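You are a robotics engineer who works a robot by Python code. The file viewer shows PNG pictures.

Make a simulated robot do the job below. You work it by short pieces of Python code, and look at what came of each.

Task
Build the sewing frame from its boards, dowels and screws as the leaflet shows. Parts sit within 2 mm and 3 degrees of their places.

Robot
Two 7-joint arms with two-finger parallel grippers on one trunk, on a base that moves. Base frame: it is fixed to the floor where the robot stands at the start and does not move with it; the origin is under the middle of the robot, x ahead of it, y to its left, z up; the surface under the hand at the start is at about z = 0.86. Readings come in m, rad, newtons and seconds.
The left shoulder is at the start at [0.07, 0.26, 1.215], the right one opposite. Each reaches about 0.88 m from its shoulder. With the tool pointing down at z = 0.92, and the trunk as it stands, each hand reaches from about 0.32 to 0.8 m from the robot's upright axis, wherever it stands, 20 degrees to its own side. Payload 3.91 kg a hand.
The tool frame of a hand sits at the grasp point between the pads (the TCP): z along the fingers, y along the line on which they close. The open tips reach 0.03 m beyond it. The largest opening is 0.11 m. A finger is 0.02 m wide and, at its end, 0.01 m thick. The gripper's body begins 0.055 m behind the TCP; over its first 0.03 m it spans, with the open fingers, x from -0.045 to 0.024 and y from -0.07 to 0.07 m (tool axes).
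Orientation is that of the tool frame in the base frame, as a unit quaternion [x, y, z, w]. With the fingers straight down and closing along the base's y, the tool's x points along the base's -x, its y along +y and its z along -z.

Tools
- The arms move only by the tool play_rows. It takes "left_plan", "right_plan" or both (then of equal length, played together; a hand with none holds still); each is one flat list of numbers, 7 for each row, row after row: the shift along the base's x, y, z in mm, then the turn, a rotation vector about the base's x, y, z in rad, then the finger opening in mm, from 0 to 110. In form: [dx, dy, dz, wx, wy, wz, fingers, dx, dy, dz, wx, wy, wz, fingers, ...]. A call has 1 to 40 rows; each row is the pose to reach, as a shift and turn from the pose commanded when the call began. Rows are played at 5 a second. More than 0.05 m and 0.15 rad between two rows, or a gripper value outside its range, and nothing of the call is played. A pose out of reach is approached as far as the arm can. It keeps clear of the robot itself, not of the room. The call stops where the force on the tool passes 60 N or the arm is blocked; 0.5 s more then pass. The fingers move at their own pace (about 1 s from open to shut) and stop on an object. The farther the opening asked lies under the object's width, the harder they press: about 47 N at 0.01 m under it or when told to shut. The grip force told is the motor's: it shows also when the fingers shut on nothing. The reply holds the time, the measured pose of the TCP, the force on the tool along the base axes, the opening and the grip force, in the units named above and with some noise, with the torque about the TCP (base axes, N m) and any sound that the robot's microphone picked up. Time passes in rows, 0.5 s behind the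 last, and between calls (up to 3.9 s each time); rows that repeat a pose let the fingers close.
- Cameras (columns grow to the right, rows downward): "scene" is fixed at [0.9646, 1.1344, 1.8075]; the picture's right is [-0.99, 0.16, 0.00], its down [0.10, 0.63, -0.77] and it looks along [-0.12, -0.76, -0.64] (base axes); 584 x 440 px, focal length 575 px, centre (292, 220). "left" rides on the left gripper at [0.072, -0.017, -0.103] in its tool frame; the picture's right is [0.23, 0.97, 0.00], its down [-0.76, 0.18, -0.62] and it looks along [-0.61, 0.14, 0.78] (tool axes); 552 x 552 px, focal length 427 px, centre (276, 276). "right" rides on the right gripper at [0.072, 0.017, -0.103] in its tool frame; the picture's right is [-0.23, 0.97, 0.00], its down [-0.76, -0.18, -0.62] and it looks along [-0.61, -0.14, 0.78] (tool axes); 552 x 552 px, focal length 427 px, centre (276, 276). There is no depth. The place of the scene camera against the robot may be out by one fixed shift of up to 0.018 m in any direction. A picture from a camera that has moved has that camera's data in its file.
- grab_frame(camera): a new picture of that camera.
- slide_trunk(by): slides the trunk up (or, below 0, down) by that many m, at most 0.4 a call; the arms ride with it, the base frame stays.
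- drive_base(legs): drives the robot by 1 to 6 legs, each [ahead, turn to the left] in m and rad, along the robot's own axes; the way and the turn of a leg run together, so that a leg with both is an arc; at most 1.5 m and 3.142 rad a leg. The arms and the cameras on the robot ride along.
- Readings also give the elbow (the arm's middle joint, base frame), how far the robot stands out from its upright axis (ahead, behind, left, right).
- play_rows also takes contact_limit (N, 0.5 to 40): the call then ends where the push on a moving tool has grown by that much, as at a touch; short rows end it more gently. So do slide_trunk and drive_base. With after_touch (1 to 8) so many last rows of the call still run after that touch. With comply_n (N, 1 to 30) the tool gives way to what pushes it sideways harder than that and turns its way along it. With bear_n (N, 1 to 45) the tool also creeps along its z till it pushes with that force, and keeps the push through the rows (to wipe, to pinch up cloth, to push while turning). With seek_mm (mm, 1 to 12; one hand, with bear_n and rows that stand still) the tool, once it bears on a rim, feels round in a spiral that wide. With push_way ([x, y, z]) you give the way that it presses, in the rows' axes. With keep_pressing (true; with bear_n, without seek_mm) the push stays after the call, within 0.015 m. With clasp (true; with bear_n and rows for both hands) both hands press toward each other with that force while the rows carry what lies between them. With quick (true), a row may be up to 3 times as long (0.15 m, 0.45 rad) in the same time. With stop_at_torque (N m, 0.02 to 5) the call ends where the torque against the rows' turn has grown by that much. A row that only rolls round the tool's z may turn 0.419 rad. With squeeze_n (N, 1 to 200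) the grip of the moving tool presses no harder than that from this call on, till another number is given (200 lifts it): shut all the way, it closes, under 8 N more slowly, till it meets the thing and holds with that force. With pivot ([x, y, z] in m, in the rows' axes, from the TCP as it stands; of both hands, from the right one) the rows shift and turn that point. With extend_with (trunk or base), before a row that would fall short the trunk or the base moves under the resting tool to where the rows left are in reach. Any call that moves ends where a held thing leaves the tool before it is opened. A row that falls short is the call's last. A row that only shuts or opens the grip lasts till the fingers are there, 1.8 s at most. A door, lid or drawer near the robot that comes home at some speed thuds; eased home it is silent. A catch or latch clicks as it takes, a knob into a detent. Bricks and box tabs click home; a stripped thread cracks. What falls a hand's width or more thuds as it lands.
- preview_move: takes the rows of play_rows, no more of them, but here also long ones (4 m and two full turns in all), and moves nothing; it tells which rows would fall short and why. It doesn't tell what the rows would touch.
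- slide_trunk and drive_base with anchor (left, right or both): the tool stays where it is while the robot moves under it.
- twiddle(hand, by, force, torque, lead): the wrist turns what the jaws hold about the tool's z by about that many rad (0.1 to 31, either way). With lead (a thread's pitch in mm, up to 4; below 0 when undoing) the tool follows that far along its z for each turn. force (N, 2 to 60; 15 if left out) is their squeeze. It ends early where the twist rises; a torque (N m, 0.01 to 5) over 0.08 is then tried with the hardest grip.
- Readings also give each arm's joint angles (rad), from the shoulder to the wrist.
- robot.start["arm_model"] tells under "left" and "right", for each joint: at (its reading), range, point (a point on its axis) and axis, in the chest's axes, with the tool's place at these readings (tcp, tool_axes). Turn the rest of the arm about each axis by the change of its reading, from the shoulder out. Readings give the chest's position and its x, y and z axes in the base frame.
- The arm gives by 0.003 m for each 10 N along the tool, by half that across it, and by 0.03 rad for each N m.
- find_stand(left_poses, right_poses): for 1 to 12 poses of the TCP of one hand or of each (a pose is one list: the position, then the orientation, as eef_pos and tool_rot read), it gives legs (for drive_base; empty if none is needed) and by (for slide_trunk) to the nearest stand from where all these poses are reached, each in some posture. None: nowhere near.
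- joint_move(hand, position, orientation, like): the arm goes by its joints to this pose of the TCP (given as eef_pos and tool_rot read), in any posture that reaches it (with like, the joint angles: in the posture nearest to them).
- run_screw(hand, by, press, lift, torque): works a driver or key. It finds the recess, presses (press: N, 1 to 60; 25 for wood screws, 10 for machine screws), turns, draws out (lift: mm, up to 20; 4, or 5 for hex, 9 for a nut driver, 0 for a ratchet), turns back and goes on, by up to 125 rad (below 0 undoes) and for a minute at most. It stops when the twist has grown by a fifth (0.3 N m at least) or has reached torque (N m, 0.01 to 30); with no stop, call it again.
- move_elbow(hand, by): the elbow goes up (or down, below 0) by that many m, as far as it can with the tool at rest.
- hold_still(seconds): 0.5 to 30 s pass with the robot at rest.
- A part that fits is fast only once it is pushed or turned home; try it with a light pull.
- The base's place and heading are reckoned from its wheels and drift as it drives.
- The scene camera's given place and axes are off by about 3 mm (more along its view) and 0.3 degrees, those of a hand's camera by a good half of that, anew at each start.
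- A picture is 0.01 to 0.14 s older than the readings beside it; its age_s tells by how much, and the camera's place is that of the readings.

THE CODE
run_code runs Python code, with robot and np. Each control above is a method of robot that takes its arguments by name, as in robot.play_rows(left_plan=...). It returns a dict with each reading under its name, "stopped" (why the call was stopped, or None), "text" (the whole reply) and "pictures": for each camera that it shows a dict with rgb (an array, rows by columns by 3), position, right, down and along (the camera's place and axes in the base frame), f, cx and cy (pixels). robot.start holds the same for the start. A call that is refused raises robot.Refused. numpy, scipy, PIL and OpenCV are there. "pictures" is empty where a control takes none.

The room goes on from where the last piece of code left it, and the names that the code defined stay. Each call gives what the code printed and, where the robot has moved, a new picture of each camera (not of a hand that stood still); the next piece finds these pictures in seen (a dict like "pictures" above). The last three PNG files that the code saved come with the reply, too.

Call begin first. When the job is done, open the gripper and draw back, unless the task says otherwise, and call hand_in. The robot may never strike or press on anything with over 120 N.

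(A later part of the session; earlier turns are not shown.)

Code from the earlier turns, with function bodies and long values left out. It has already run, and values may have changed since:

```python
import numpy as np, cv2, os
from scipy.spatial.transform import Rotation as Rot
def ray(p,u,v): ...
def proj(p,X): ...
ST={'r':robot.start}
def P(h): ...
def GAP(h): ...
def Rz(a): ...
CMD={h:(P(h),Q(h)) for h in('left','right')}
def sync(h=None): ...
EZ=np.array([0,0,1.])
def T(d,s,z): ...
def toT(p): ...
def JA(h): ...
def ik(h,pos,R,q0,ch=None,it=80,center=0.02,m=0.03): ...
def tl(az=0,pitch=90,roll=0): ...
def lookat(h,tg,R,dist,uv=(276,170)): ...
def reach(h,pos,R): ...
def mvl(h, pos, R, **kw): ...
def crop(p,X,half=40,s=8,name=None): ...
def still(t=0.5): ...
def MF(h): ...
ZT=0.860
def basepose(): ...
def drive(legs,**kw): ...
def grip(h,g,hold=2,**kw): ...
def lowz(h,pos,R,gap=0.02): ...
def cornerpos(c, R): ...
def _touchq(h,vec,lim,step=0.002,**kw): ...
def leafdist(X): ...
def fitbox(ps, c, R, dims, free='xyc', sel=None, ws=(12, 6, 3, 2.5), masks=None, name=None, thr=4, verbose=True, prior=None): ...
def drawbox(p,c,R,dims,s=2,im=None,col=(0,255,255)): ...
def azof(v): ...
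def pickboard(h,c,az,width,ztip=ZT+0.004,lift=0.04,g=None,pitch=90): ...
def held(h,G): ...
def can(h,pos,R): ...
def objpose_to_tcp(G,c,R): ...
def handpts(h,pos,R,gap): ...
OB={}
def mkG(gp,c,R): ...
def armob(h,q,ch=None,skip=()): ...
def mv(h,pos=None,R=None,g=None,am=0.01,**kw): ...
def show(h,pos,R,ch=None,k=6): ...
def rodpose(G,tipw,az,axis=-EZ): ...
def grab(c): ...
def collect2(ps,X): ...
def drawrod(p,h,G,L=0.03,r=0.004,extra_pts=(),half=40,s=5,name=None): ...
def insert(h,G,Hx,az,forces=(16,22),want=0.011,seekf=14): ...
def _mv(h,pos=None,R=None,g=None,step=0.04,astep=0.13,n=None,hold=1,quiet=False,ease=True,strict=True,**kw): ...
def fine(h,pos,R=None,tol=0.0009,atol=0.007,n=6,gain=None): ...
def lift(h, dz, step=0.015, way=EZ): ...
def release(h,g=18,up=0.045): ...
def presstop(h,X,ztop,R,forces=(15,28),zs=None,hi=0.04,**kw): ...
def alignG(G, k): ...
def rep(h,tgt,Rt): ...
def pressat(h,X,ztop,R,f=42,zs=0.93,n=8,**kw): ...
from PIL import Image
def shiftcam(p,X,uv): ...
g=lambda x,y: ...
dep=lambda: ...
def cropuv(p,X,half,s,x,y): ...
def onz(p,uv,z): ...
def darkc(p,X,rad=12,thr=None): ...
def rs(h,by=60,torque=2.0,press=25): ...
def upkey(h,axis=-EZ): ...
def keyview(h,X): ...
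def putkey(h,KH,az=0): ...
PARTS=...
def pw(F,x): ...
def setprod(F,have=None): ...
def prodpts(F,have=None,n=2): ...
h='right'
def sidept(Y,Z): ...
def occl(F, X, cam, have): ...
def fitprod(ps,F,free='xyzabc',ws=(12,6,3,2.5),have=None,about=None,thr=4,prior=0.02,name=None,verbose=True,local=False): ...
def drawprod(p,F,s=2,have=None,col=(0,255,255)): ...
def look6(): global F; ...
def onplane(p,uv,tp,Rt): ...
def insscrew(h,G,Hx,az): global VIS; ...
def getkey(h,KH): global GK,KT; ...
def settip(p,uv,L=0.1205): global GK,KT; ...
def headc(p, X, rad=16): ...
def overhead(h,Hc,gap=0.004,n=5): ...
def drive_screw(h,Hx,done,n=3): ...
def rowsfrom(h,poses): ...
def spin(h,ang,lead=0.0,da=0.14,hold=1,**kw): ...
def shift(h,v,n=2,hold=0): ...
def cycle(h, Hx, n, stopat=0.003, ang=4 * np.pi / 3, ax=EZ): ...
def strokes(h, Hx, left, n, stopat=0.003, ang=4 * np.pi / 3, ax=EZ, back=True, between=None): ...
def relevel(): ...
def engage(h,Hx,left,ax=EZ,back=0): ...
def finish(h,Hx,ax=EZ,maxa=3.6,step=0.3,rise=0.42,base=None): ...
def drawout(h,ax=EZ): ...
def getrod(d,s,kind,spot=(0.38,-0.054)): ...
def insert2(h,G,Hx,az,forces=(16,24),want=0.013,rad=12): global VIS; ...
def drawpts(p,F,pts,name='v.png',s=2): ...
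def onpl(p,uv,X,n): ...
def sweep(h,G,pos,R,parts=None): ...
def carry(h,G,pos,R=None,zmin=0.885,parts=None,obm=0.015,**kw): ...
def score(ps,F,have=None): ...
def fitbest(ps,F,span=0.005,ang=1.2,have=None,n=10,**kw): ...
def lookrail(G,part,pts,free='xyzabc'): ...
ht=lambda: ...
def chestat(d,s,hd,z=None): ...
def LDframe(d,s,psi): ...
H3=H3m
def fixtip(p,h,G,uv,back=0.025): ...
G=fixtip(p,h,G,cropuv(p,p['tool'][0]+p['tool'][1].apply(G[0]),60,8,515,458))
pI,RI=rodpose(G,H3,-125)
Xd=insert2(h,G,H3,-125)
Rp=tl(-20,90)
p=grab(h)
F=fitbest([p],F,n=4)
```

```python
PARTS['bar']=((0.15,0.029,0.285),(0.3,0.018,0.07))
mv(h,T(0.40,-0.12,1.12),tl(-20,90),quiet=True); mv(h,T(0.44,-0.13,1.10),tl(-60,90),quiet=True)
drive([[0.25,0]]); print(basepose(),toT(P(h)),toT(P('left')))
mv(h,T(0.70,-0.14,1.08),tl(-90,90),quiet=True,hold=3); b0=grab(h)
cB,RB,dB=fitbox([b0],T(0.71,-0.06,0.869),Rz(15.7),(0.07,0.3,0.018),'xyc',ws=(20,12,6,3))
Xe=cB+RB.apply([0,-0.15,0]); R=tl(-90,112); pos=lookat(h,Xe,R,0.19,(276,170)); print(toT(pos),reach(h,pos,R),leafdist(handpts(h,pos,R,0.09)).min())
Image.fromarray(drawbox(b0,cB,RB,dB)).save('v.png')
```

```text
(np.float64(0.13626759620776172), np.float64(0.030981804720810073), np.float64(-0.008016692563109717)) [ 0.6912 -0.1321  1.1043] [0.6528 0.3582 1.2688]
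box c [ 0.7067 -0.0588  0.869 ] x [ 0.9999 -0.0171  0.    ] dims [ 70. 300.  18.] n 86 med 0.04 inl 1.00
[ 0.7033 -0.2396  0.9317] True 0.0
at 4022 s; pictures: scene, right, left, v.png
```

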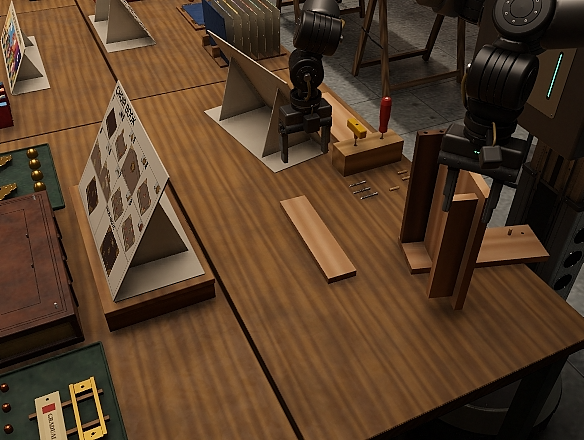

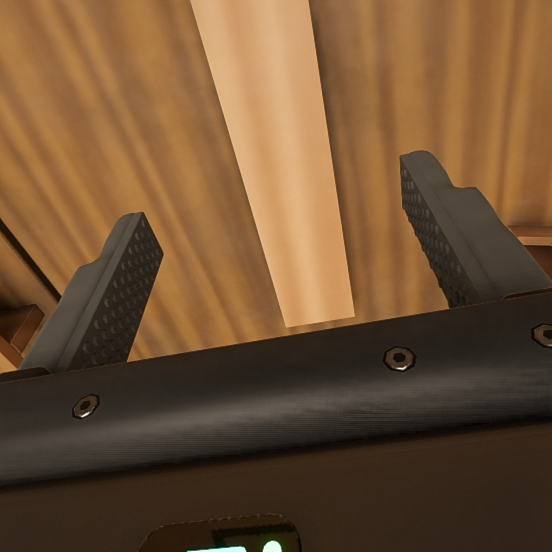

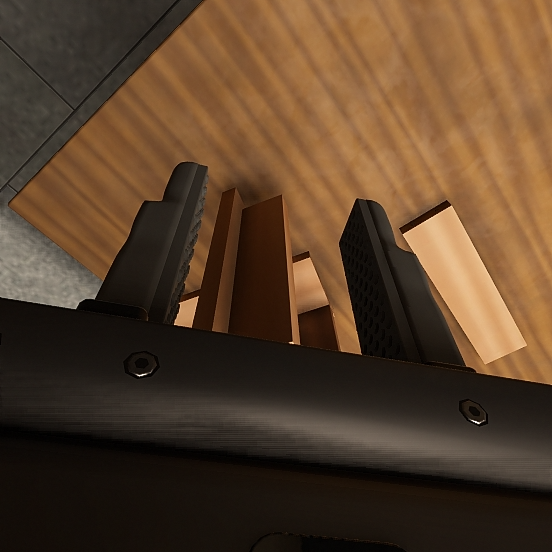

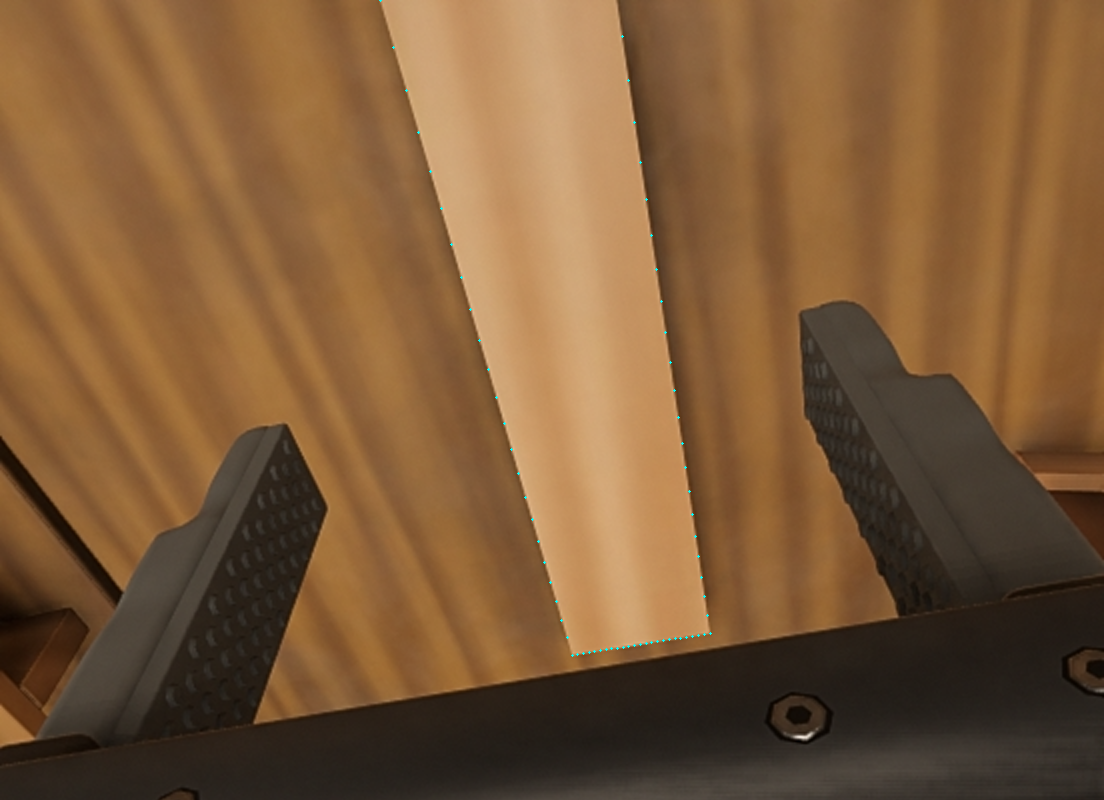

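```python
still(); sync()
print(np.round(basepose(),3), toT(P('right')), toT(P('left')), JA('right').round(2), JA('left').round(2))
sc=grab('scene'); r1=grab('right')
Image.fromarray(cv2.resize(sc['rgb'],None,fx=2,fy=2,interpolation=cv2.INTER_CUBIC)).save('s.png')
Image.fromarray(drawbox(r1,cB,RB,(0.3,0.07,0.018))).save('v.png')
print(toT(cB),RB.as_matrix().round(3), {k:toT(v[0]).round(3) for k,v in OB.items()})
```

```text
[ 0.136  0.031 -0.008] [ 0.7016 -0.14    1.0787] [0.653  0.3576 1.2669] [ 1.86  0.31 -2.    1.55 -1.23  0.28  1.22] [ 2.48  0.56 -2.36  1.8  -1.22  0.58  0.18]
[ 0.7067 -0.0588  0.869 ] [[ 0.967 -0.254  0.   ]
 [ 0.254  0.967  0.   ]
 [ 0.     0.     1.   ]] {'block': array([ 0.429, -0.3  ,  0.895]), 'red': array([ 0.379, -0.302,  1.   ]), 'key': array([ 0.48 , -0.297,  0.965]), 'bed': array([0.508, 0.178, 1.028]), 'foot': array([0.561, 0.24 , 1.028]), 'lside': array([0.386, 0.127, 0.869]), 'rail': array([0.501, 0.056, 1.028])}
at 4023 s; pictures: scene, s.png, v.png
```

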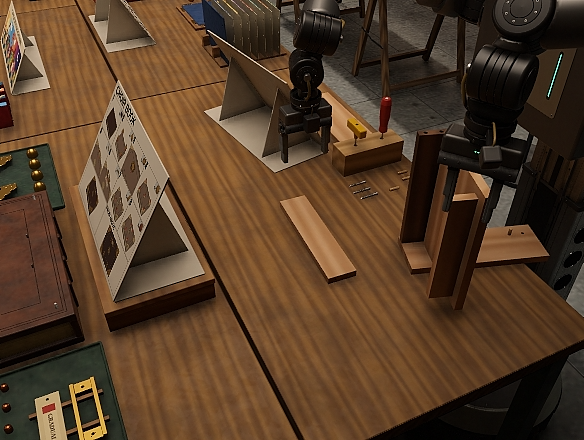

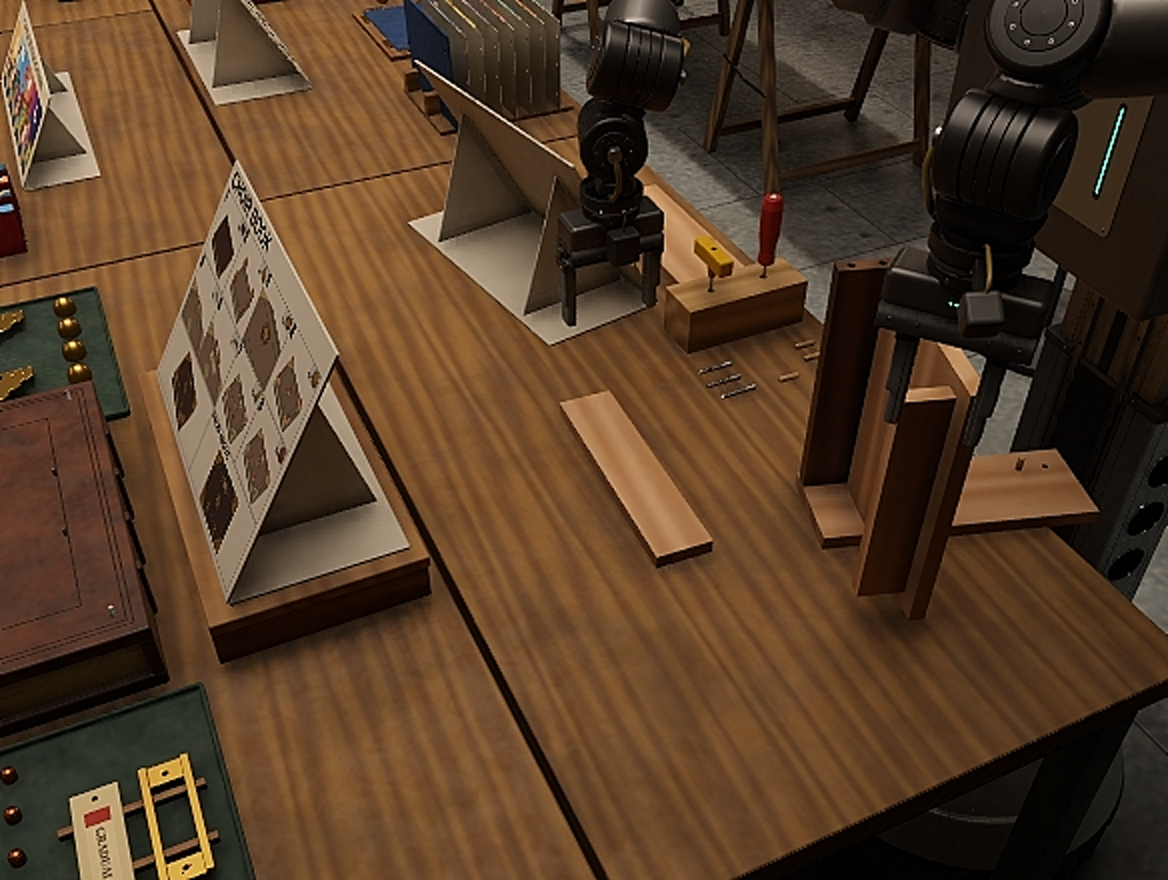

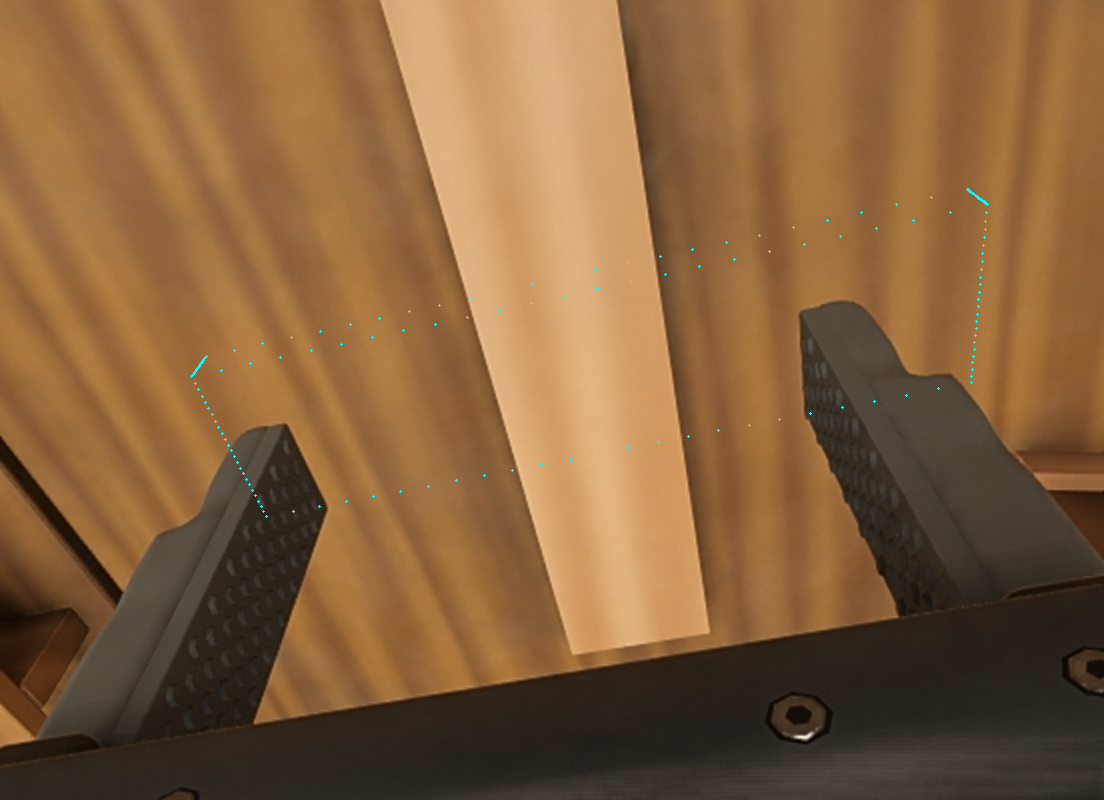

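```python
print(robot.start['arm_model']['right'] if False else [j['range'] for j in robot.start['arm_model']['right']['joints']] if 'joints' in robot.start['arm_model']['right'] else robot.start['arm_model']['right'].keys())
print(azof(RB.apply([0,1,0])))
for az in (-91,89):
    print('pick',az); show('right',cB+EZ*0.023,tl(az,90))
ch=chestat(-0.12,0.031,0)
tg=pw(F,(0.15,0.029-0.007-0.009,0.285))
print(toT(tg))
for ro in (0,180):
    print('place',ro); show('right',tg,tl(75,0,ro),ch)
```

```text
dict_keys(['at', 'range', 'point', 'axis', 'slides', 'tcp', 'tool_axes'])
89.01981519957172
pick -91
   [ 1.45  0.06 -2.01  1.15 -1.11  0.07  1.14] 0.35 [ 0.58 -0.23  1.26] (0.133, 'rail')
   [ 0.56 -0.15 -0.4   1.31  0.3  -1.89 -1.43] 0.11 [ 0.42 -0.16  1.02] (0.036, 'key')
   [ 0.54 -0.21 -0.15  1.31 -0.33 -1.89 -1.01] 0.11 [ 0.42 -0.15  1.02] (0.052, 'red')
   [ 0.59 -0.13 -0.51  1.28  0.56 -1.91 -1.61] 0.1 [ 0.43 -0.17  1.02] (0.03, 'key')
pick 89
   [ 1.47  0.05 -2.06  1.16 -1.08  0.1  -1.98] 0.39 [ 0.58 -0.22  1.27] (0.131, 'rail')
   [ 0.54 -0.19 -0.23  1.32 -0.14 -1.89  2.01] 0.12 [ 0.42 -0.15  1.02] (0.047, 'red')
   [ 0.55 -0.15 -0.39  1.31  0.27 -1.89  1.73] 0.11 [ 0.42 -0.16  1.02] (0.037, 'key')
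   [ 0.6  -0.12 -0.54  1.27  0.66 -1.91  1.47] 0.1 [ 0.44 -0.17  1.02] (0.029, 'key')
[0.2587 0.1173 1.028 ]
place 0
   [ 0.7   0.47 -1.57  2.02  0.2  -0.14 -2.46] 0.49 [ 0.17 -0.37  1.05] (0.116, 'red')
   [ 0.48  0.44 -1.24  2.02 -0.08 -0.14 -2.53] 0.47 [ 0.12 -0.36  1.01] (0.129, 'block')
place 180
   [ 0.21  0.28 -0.78  2.01 -0.52 -0.16  0.49] 0.5 [ 0.05 -0.31  0.96] (0.131, 'table')
   [ 0.76  0.47 -1.68  2.02  0.29 -0.14  0.71] 0.5 [ 0.19 -0.37  1.06] (0.107, 'red')
   [ 0.38  0.4  -1.08  2.02 -0.23 -0.14  0.57] 0.5 [ 0.09 -0.35  0.99] (0.133, 'table')
   [ 0.59  0.47 -1.41  2.02  0.07 -0.14  0.65] 0.49 [ 0.15 -0.37  1.03] (0.123, 'block')
at 4023 s; pictures: none, as the robot has not moved
```

```python
azb=azof(RB.apply([0,1,0]))-180
gp=pickboard('right',cB,azb,70,ztip=ZT+0.002,lift=0.05)
# product frame of the lying bar: Y = down (tool z), Z = away from the dowel-hole edge (+d), X = Y x Z
Yb=-EZ; Zb=RB.apply([1,0,0]); Xb=np.cross(Yb,Zb); Rb=Rot.from_matrix(np.c_[Xb,Yb,Zb])
cBc=cB+Zb*((gp[0]-cB)@Zb)
Gb=mkG(gp,cBc-Rb.apply(PARTS['bar'][0]),Rb); print(Gb[0],Gb[1].as_matrix().round(3), (gp[0]-cB)@Zb)
r1=grab('right'); Image.fromarray(drawprod(r1,held('right',Gb),have=['bar'])).save('v.png')
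```

```text
board: gap 0.0698 weight [-0.1  0.1 -2.3] torque [ 0.04 -0.01 -0.01]
[-0.1487  0.2855 -0.0068] [[ 1.    -0.004 -0.003]
 [-0.003  0.001 -1.   ]
 [ 0.004  1.     0.001]] 0.0002214273478351328
at 4034 s; pictures: scene, right, v.png
```

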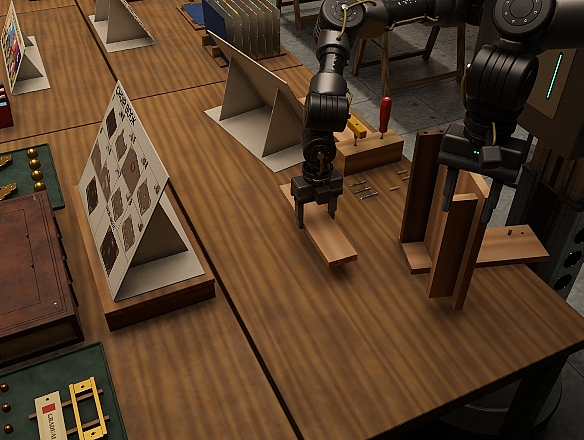

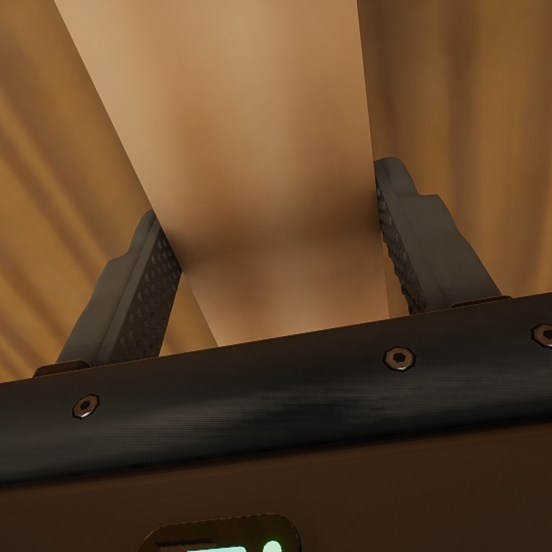

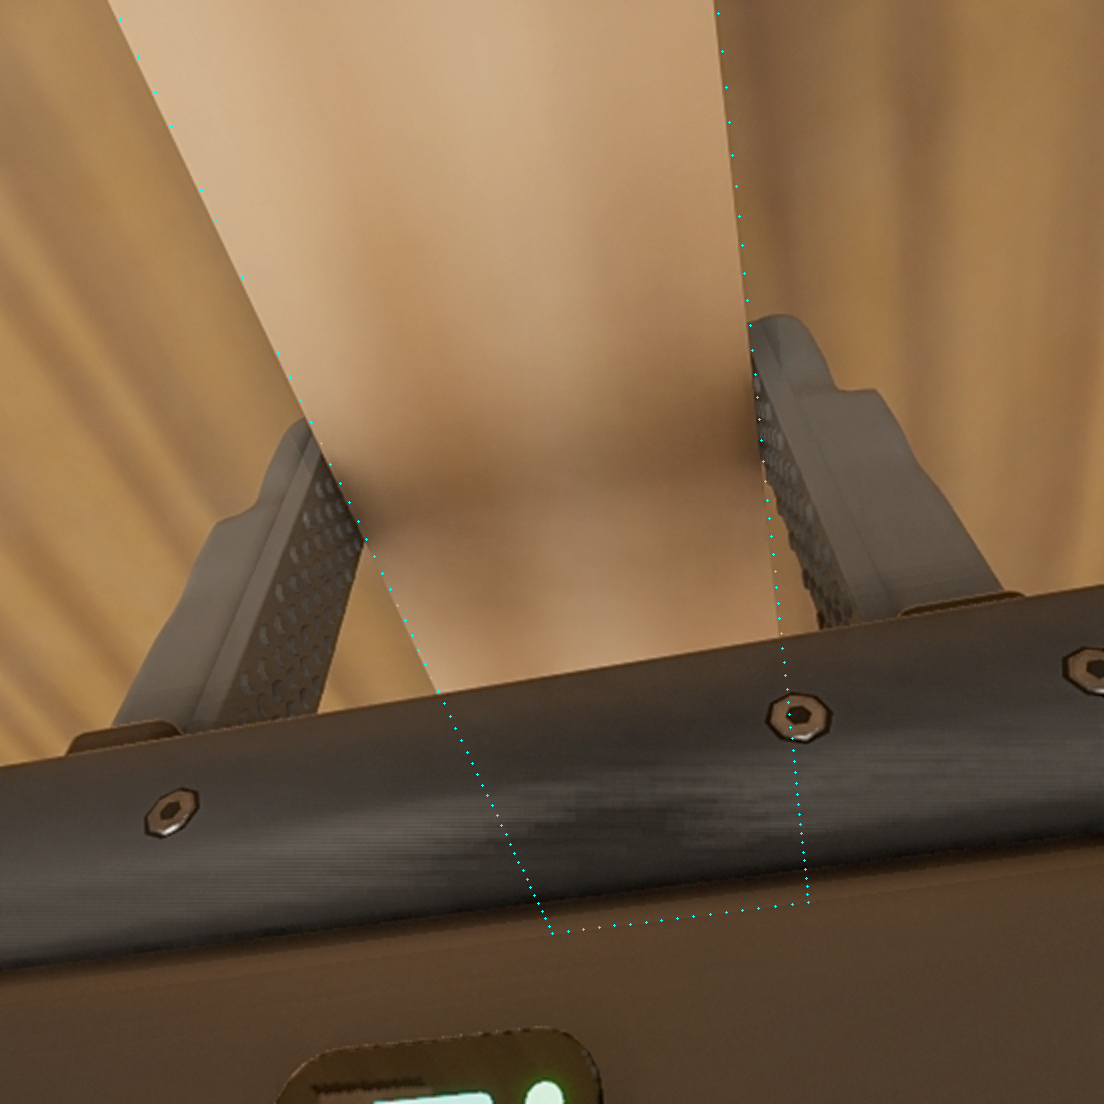

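```python
print(carry('right',Gb,T(0.66,-0.12,1.27),parts=['bar']))
r=drive([[-0.255,0]]); print(np.round(basepose(),4),toT(P('right')),toT(P('left')))
for az in (-10,75):
    print(carry('right',Gb,T(0.36,-0.12,1.27),tl(az,90),parts=['bar']),JA('right').round(2))
```

```text
{'z0': 0.909, 'zmin': 0.926, 'z1': 1.237, 'hand': 0.273, 'arm': 0.31, 'ob': 0.099}
[-0.1222  0.0332 -0.009 ] [ 0.4062 -0.116   1.2694] [0.3956 0.3614 1.2668]
{'z0': 1.237, 'zmin': 1.237, 'z1': 1.237, 'hand': 0.27, 'arm': 0.307, 'ob': 0.067} [ 2.44  0.29 -2.15  1.87 -1.05  0.7   0.12]
{'z0': 1.237, 'zmin': 1.237, 'z1': 1.237, 'hand': 0.275, 'arm': 0.31, 'ob': 0.078} [ 2.47  0.27 -2.22  1.87 -0.98  0.72 -1.35]
at 4050 s; pictures: scene, right, left
```

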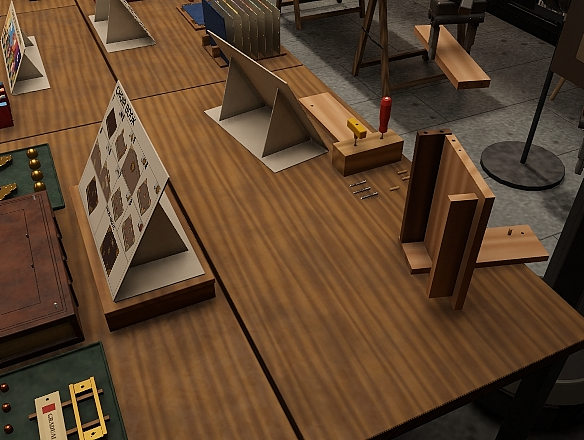

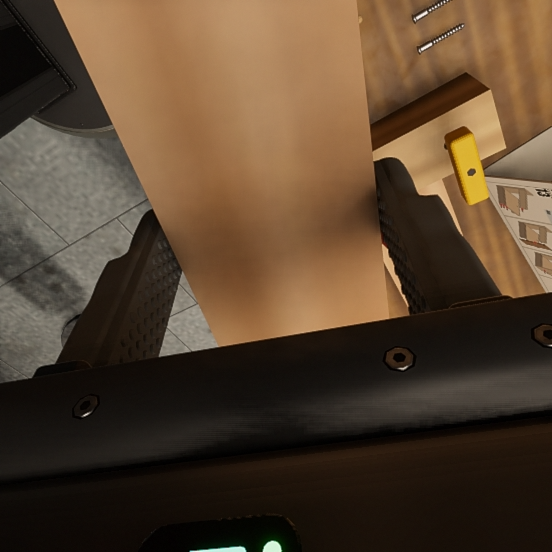

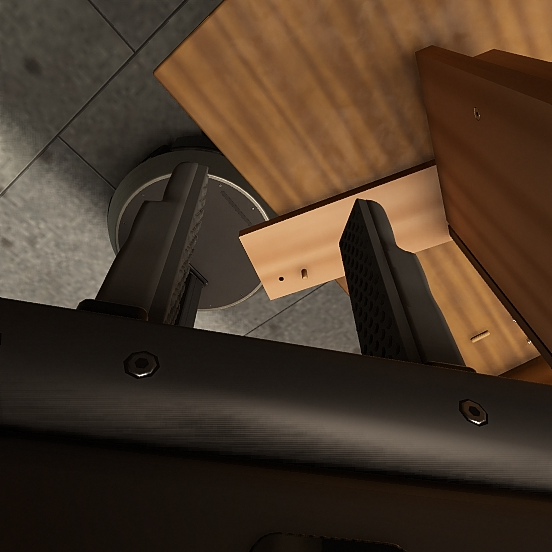

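```python
l1=grab('left'); F=fitbest([l1],F,name='v.png'); setprod(F)
q=JA('right')
for pos,R in [(T(0.33,-0.08,1.25),tl(75,70)),(T(0.30,-0.05,1.22),tl(75,45)),(T(0.27,-0.02,1.18),tl(75,20)),(T(0.24,0.02,1.12),tl(75,0))]:
    q,e=ik('right',pos,R,q,center=0.0,it=60); print(q.round(2),round(e,4),armob('right',q))
print(can('right',T(0.24,0.02,1.12),tl(75,0)))
print(sweep('right',Gb,T(0.24,0.02,1.12),tl(75,0),['bar']))
```

```text
fit {'x': 0.0, 'y': -0.0, 'c': -0.0} n 139 med 0.15 inl 0.99
scores [135, 135, 135, 135, 135, 135, 135, 135, 135, 53] origin [0.5299 0.0317 0.878 ] az 74.79
[ 2.36  0.49 -2.06  2.11 -0.78  0.43 -1.14] 0.0 (0.305, 'rail')
[ 2.14  0.71 -1.99  2.36 -0.5   0.   -1.18] 0.0 (0.267, 'red')
[ 1.65  0.85 -1.95  2.48 -0.05 -0.33 -1.69] 0.0 (0.176, 'red')
[ 1.07  0.76 -1.89  2.37  0.41 -0.21 -2.32] 0.0 (0.121, 'red')
(True, 'every row is in reach')
{'z0': np.float64(1.237), 'zmin': np.float64(0.97), 'z1': np.float64(0.97), 'hand': np.float64(0.239), 'arm': np.float64(0.266), 'ob': np.float64(0.079)}
at 4050 s; pictures: scene, v.png
```

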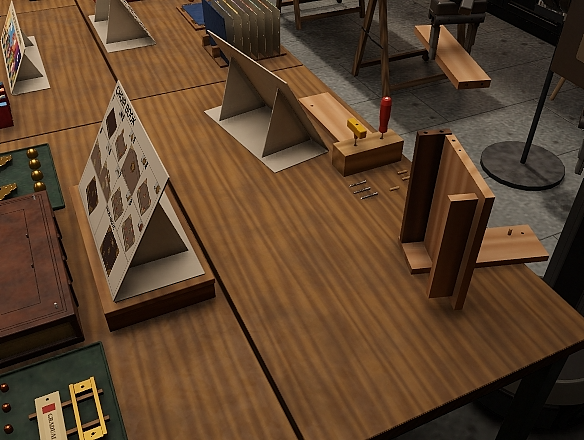

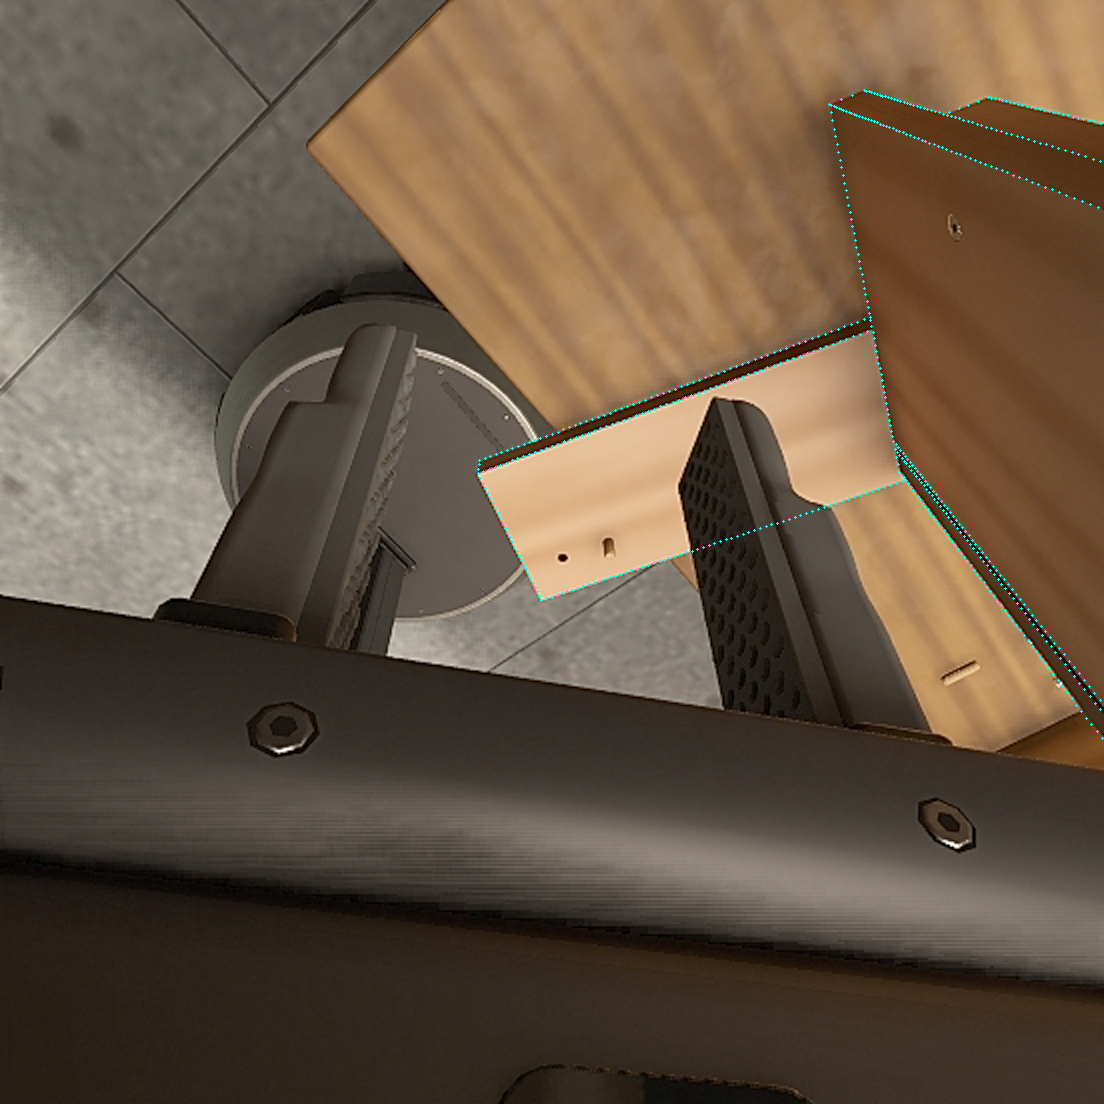

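```python
for pos,R in [(T(0.31,-0.05,1.21),tl(75,45)),(T(0.26,0.04,1.11),tl(75,0))]:
    print(carry('right',Gb,pos,R,parts=['bar']),JA('right').round(2))
print(MF('right'),GAP('right'))
Xd=pw(F,(0.018,0.029,0.268)); print(toT(Xd))
# left view options
for az,pi in [(-75,20),(-60,20),(-45,25),(-90,20)]:
    R=tl(az,pi); pos=lookat('left',Xd,R,0.2); print(az,pi,toT(pos).round(3),lowz('left',pos,R,0.05)); show('left',pos,R,k=2)
```

```text
{'z0': 1.237, 'zmin': 1.082, 'z1': 1.082, 'hand': 0.234, 'arm': 0.256, 'ob': 0.079} [ 2.13  0.71 -2.02  2.34 -0.48 -0.   -1.2 ]
{'z0': 1.082, 'zmin': 0.96, 'z1': 0.96, 'hand': 0.234, 'arm': 0.256, 'ob': 0.088} [ 1.1   0.68 -1.92  2.29  0.43 -0.2  -2.28]
[-0.1  0.  -2.6] 0.0698
[0.2789 0.13   0.896 ]
-75 20 [0.263 0.199 0.931] 0.9118069959596541
   [ 0.34  1.   -1.02  2.01 -0.34  0.17 -2.48] 0.51 [0.04 0.6  1.11] (0.113, 'table')
   [ 0.58  1.05 -1.39  2.01 -0.13  0.18 -2.43] 0.5 [0.07 0.61 1.14] (0.113, 'table')
-60 20 [0.245 0.193 0.931] 0.9118069959596541
   [ 0.54  1.05 -1.59  2.15  0.25 -0.11 -2.47] 0.36 [0.06 0.61 1.13] (0.139, 'lside')
   [ 0.08  0.97 -0.91  2.15 -0.12 -0.1  -2.53] 0.36 [-0.01  0.59  1.09] (0.139, 'lside')
-45 25 [0.233 0.179 0.938] 0.9157748300666042
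   [-0.3   0.64 -0.43  2.31 -0.32 -0.5  -2.65] 0.2 [-0.11  0.51  1.01] (0.155, 'lside')
   [ 0.05  0.91 -1.07  2.31  0.22 -0.5  -2.65] 0.2 [-0.02  0.58  1.06] (0.155, 'lside')
-90 20 [0.281 0.201 0.931] 0.9118069959596541
   [ 0.96  0.98 -1.75  1.84 -0.17  0.47 -2.41] 0.59 [0.14 0.59 1.18] (0.088, 'table')
   [ 0.66  0.96 -1.26  1.82 -0.49  0.44 -2.52] 0.48 [0.11 0.59 1.13] (0.088, 'table')
at 4056 s; pictures: scene, right
```

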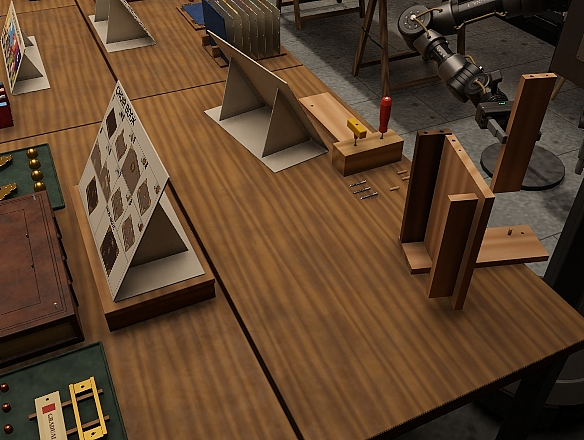

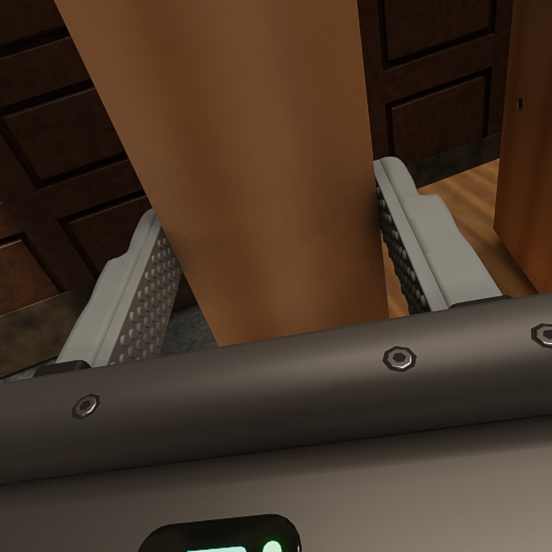

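```python
sc=grab('scene'); Fb=held('right',Gb)
Image.fromarray(cv2.resize(sc['rgb'][60:100,510:570],None,fx=14,fy=14,interpolation=cv2.INTER_CUBIC)).save('s.png')
print(JA('left').round(2))
q=JA('left')
way=[(T(0.32,0.36,1.25),tl(-20,85)),(T(0.30,0.34,1.2),tl(-75,70)),(T(0.27,0.30,1.08),tl(-75,35)),(T(0.255,0.25,0.96),tl(-75,12))]
for pos,R in way:
    q,e=ik('left',pos,R,q,center=0.0,it=60); print(q.round(2),round(e,4),armob('left',q))
for pos,R in way:
    mvl('left',pos,R,g=100,quiet=True); print(JA('left').round(2))
l1=grab('left'); drawpts(l1,F,[(0.018,0.029,0.268),(0,0.029,0.268),(0,0.029,0.302)])
```

```text
[ 2.48  0.56 -2.36  1.8  -1.22  0.58  0.18]
[ 2.61  0.73 -2.39  2.14 -1.11  0.52 -0.66] 0.0 (0.302, 'bed')
[ 2.53  0.97 -2.4   2.25 -0.9   0.43 -1.6 ] 0.0 (0.287, 'bed')
[ 2.04  1.33 -2.52  2.29 -0.26  0.22 -2.02] 0.0 (0.287, 'table')
[ 1.26  1.04 -2.5   1.97  0.6   0.4  -2.27] 0.0 (0.121, 'table')
[ 2.54  0.79 -2.25  2.14 -1.23  0.51 -0.67]
[ 2.38  1.04 -2.14  2.24 -1.07  0.44 -1.61]
[ 1.84  1.38 -2.23  2.3  -0.37  0.21 -2.01]
[ 1.04  1.13 -2.12  1.98  0.36  0.42 -2.34]
at 4065 s; pictures: scene, right, left, s.png, v.png
```

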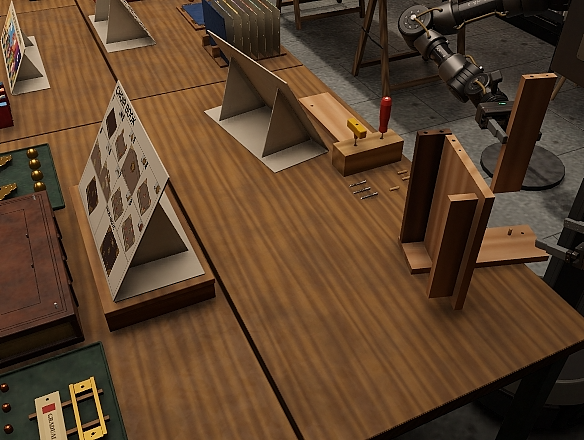

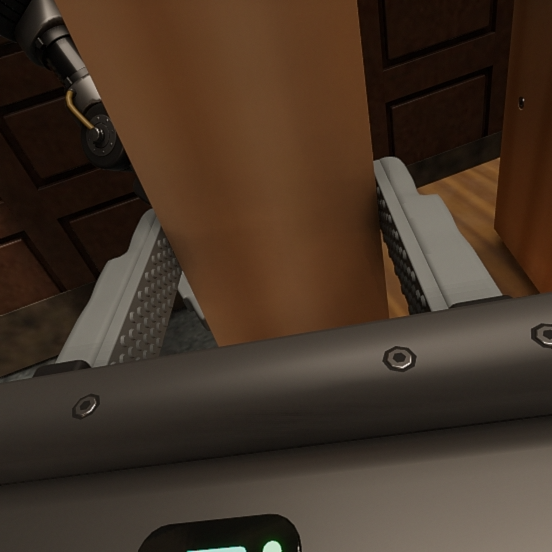

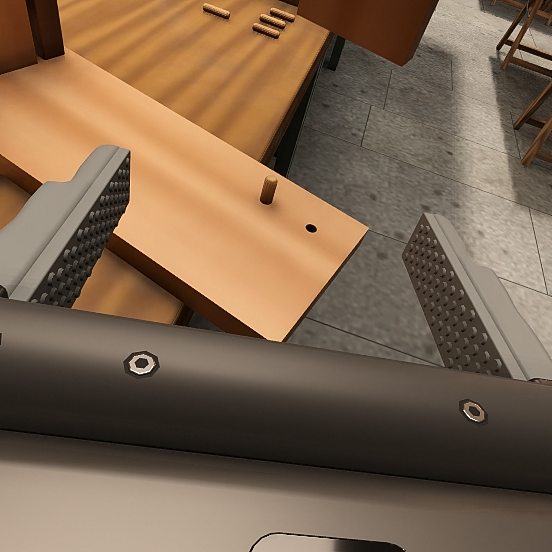

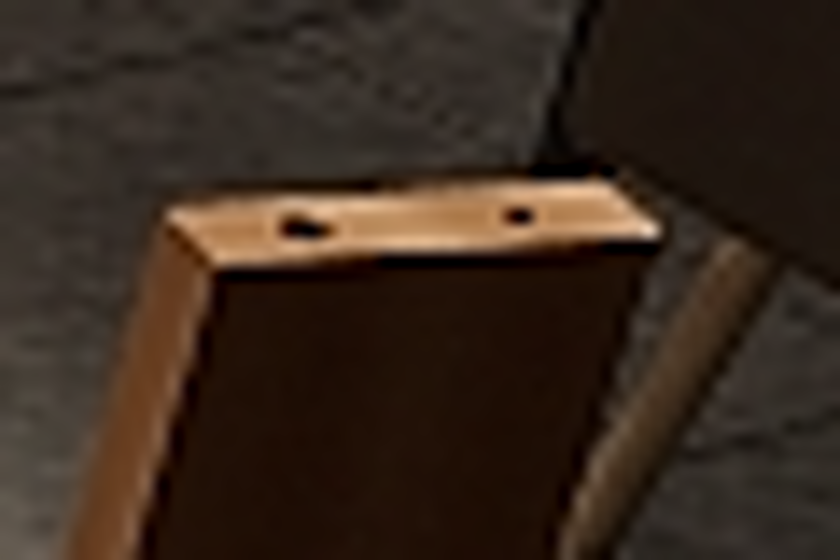

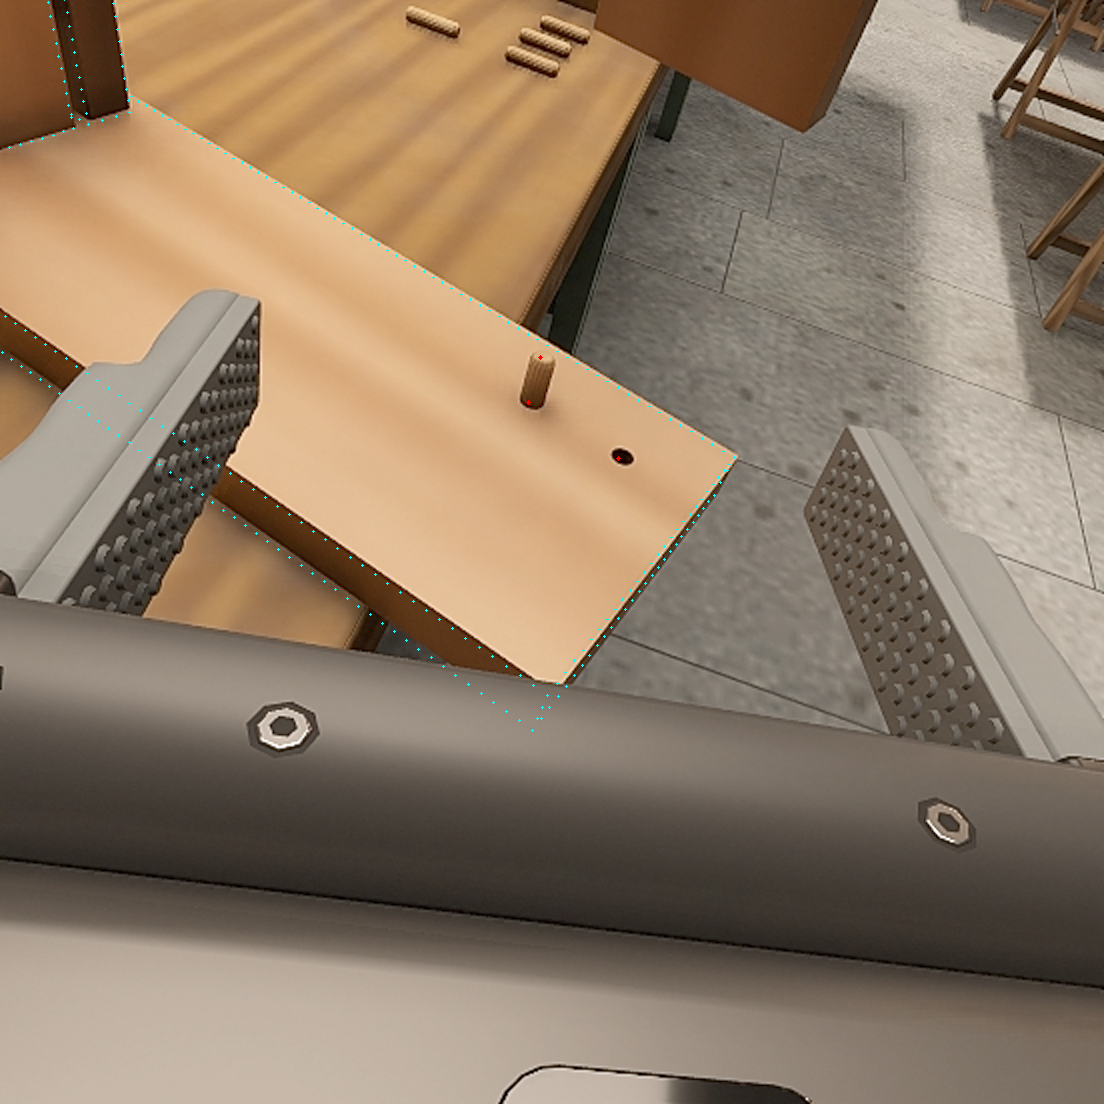

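```python
F=fitprod([l1],F,'xyzc',ws=(6,4,2.5),prior=0.1,about=pw(F,(0,0.029,0.268))); print(toT(F[0]),azof(F[1].apply([0,1,0])))
def lookpart(h,G,part,pts,xoff=0.018,free='xyzabc',base=('lside',),x0=0.0):
    o='left' if h=='right' else 'right'; c1=grab(o); l1=grab(h); gp=l1['tool']
    Fr=fitprod([c1,l1],(gp[0]+gp[1].apply(G[0]),gp[1]*G[1]),free,ws=(6,4,2.5),local=True,prior=0.2,have=[part],about=gp[0])
    Fa=fitprod([c1],F,'xy',ws=(3,2.5),prior=0.5,have=list(base),verbose=False)
    X0=pw(Fa,(x0+xoff,)+pts[0]); im=np.clip(255*(crop(c1,X0,70,7)/255.)**0.7,0,255).astype(np.uint8).copy(); u0=proj(c1,X0)-70
    for v in pts:
        cv2.circle(im,tuple(int(t) for t in (proj(c1,pw(Fa,(x0+xoff,)+v))-u0)*7),3,(255,0,0),-1); cv2.circle(im,tuple(int(t) for t in (proj(c1,pw(Fr,(x0,)+v))-u0)*7),3,(0,255,0),-1)
    for X in prodpts(Fr,[part]): cv2.circle(im,tuple(int(t) for t in np.clip((proj(c1,X)-u0)*7,-999,2999)),3,(0,255,255),-1)
    Image.fromarray(im).save('v.png'); es=[pw(Fr,(x0,)+v)-pw(Fa,(x0,)+v) for v in pts]; w=(Fr[1]*Fa[1].inv()).as_rotvec()
    print('offset in product axes',[(Fa[1].inv().apply(e)*1000).round(1) for e in es],'ang',np.degrees(Fa[1].inv().apply(w)).round(2),'F shift',(toT(Fa[0]-F[0])*1000).round(1)); return np.mean(es,0),w,mkG(gp,*Fr)
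pos,R=objpose_to_tcp(Gb,F[0]+EZ*0.026,F[1])
print(carry('right',Gb,pos+EZ*0.03,R,parts=['bar'])); mv('right',pos,R,skip='all',step=0.01,quiet=True,hold=3); print(fine('right',pos,R))
e,w,G2=lookpart('right',Gb,'bar',[(0.029,0.268),(0.029,0.302)])
```

```text
fit {'x': -0.9, 'y': -1.1, 'z': 0.7, 'c': 0.2} n 138 med 0.13 inl 0.93
[0.5291 0.0317 0.8787] 74.96581842809341
{'z0': 0.96, 'zmin': 0.935, 'z1': 0.935, 'hand': 0.056, 'arm': 0.212, 'ob': 0.057}
[-1.   0.2  0.5]
fit {'x': 0.4, 'y': 0.5, 'z': -0.2, 'a': 0.2, 'b': 0.0, 'c': -0.0} n 140 med 0.10 inl 0.99
offset in product axes [array([26.7,  0.1,  0.2]), array([26.6,  0. ,  0.2])] ang [ 0.1  -0.08  0.1 ] F shift [ 0. -0.  0.]
at 4077 s; pictures: scene, right, v.png
```

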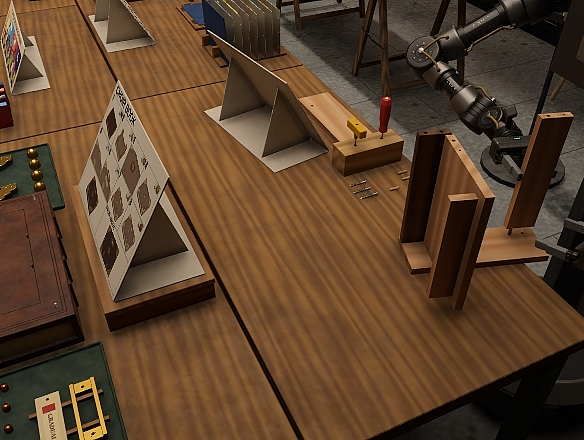

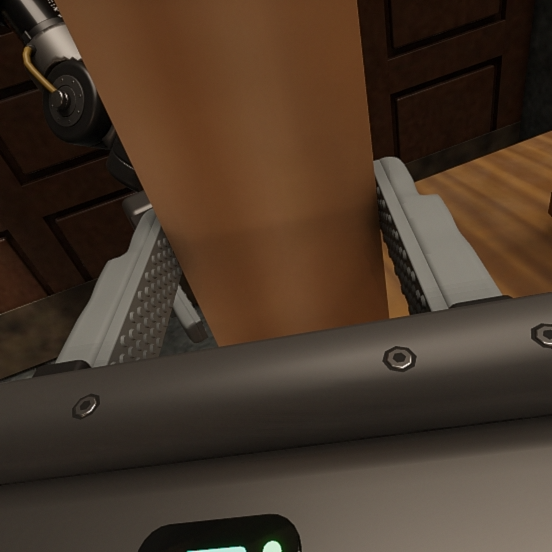

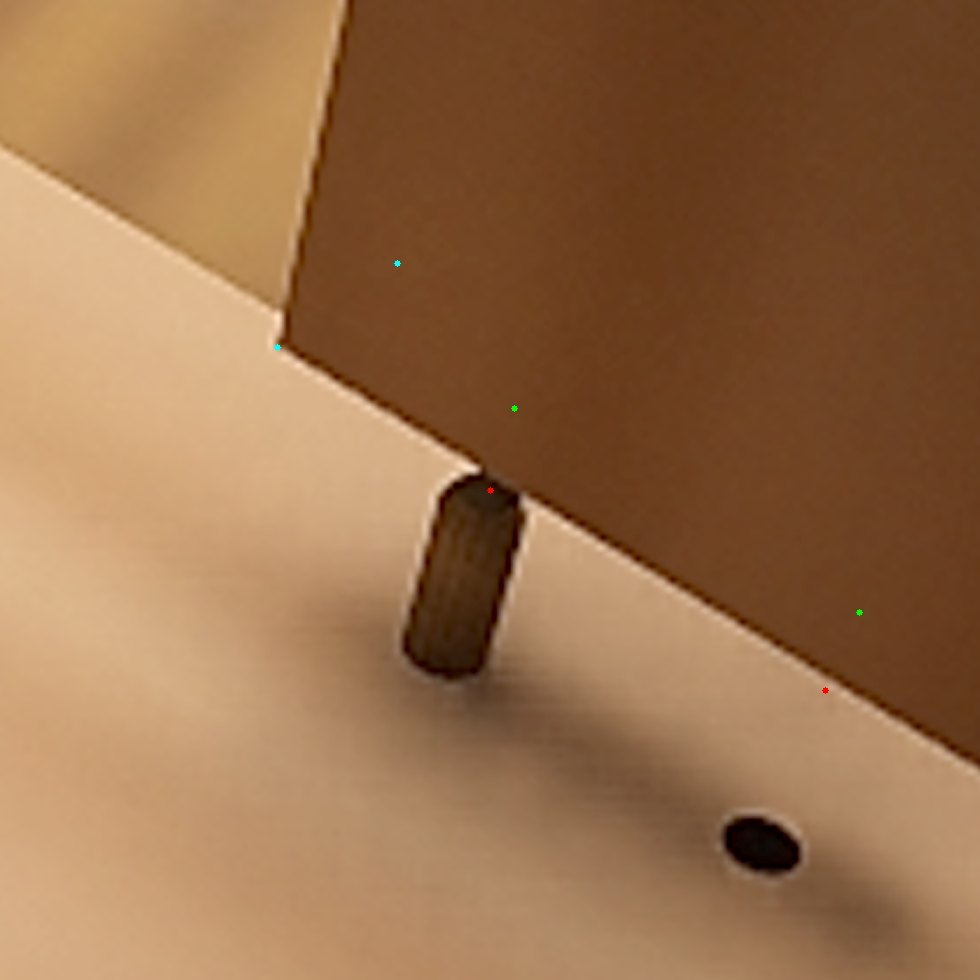

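```python
Gb=G2; z0=P('right')[2]; f0=MF('right')
r=_touchq('right',[0,0,-0.014],5,step=0.001); still(); print(r['stopped'],'down',(z0-P('right')[2])*1000,MF('right').round(1),toT(ST['r']['right_wrist_torque']).round(2))
e,w,G2=lookpart('right',Gb,'bar',[(0.029,0.268),(0.029,0.302)])
```

```text
None down 12.1 [-0.1 -0.5  2.9] [-0.04 -0.06 -0.01]
fit {'x': -1.8, 'y': -0.3, 'z': 0.2, 'a': -0.0, 'b': 0.4, 'c': -0.1} n 138 med 0.40 inl 0.86
offset in product axes [array([13.4, -0.1,  0.2]), array([13.5, -0.1,  0.2])] ang [ 0.02  0.19 -0.06] F shift [-0.2 -0.1  0. ]
at 4081 s; pictures: scene, right, v.png
```

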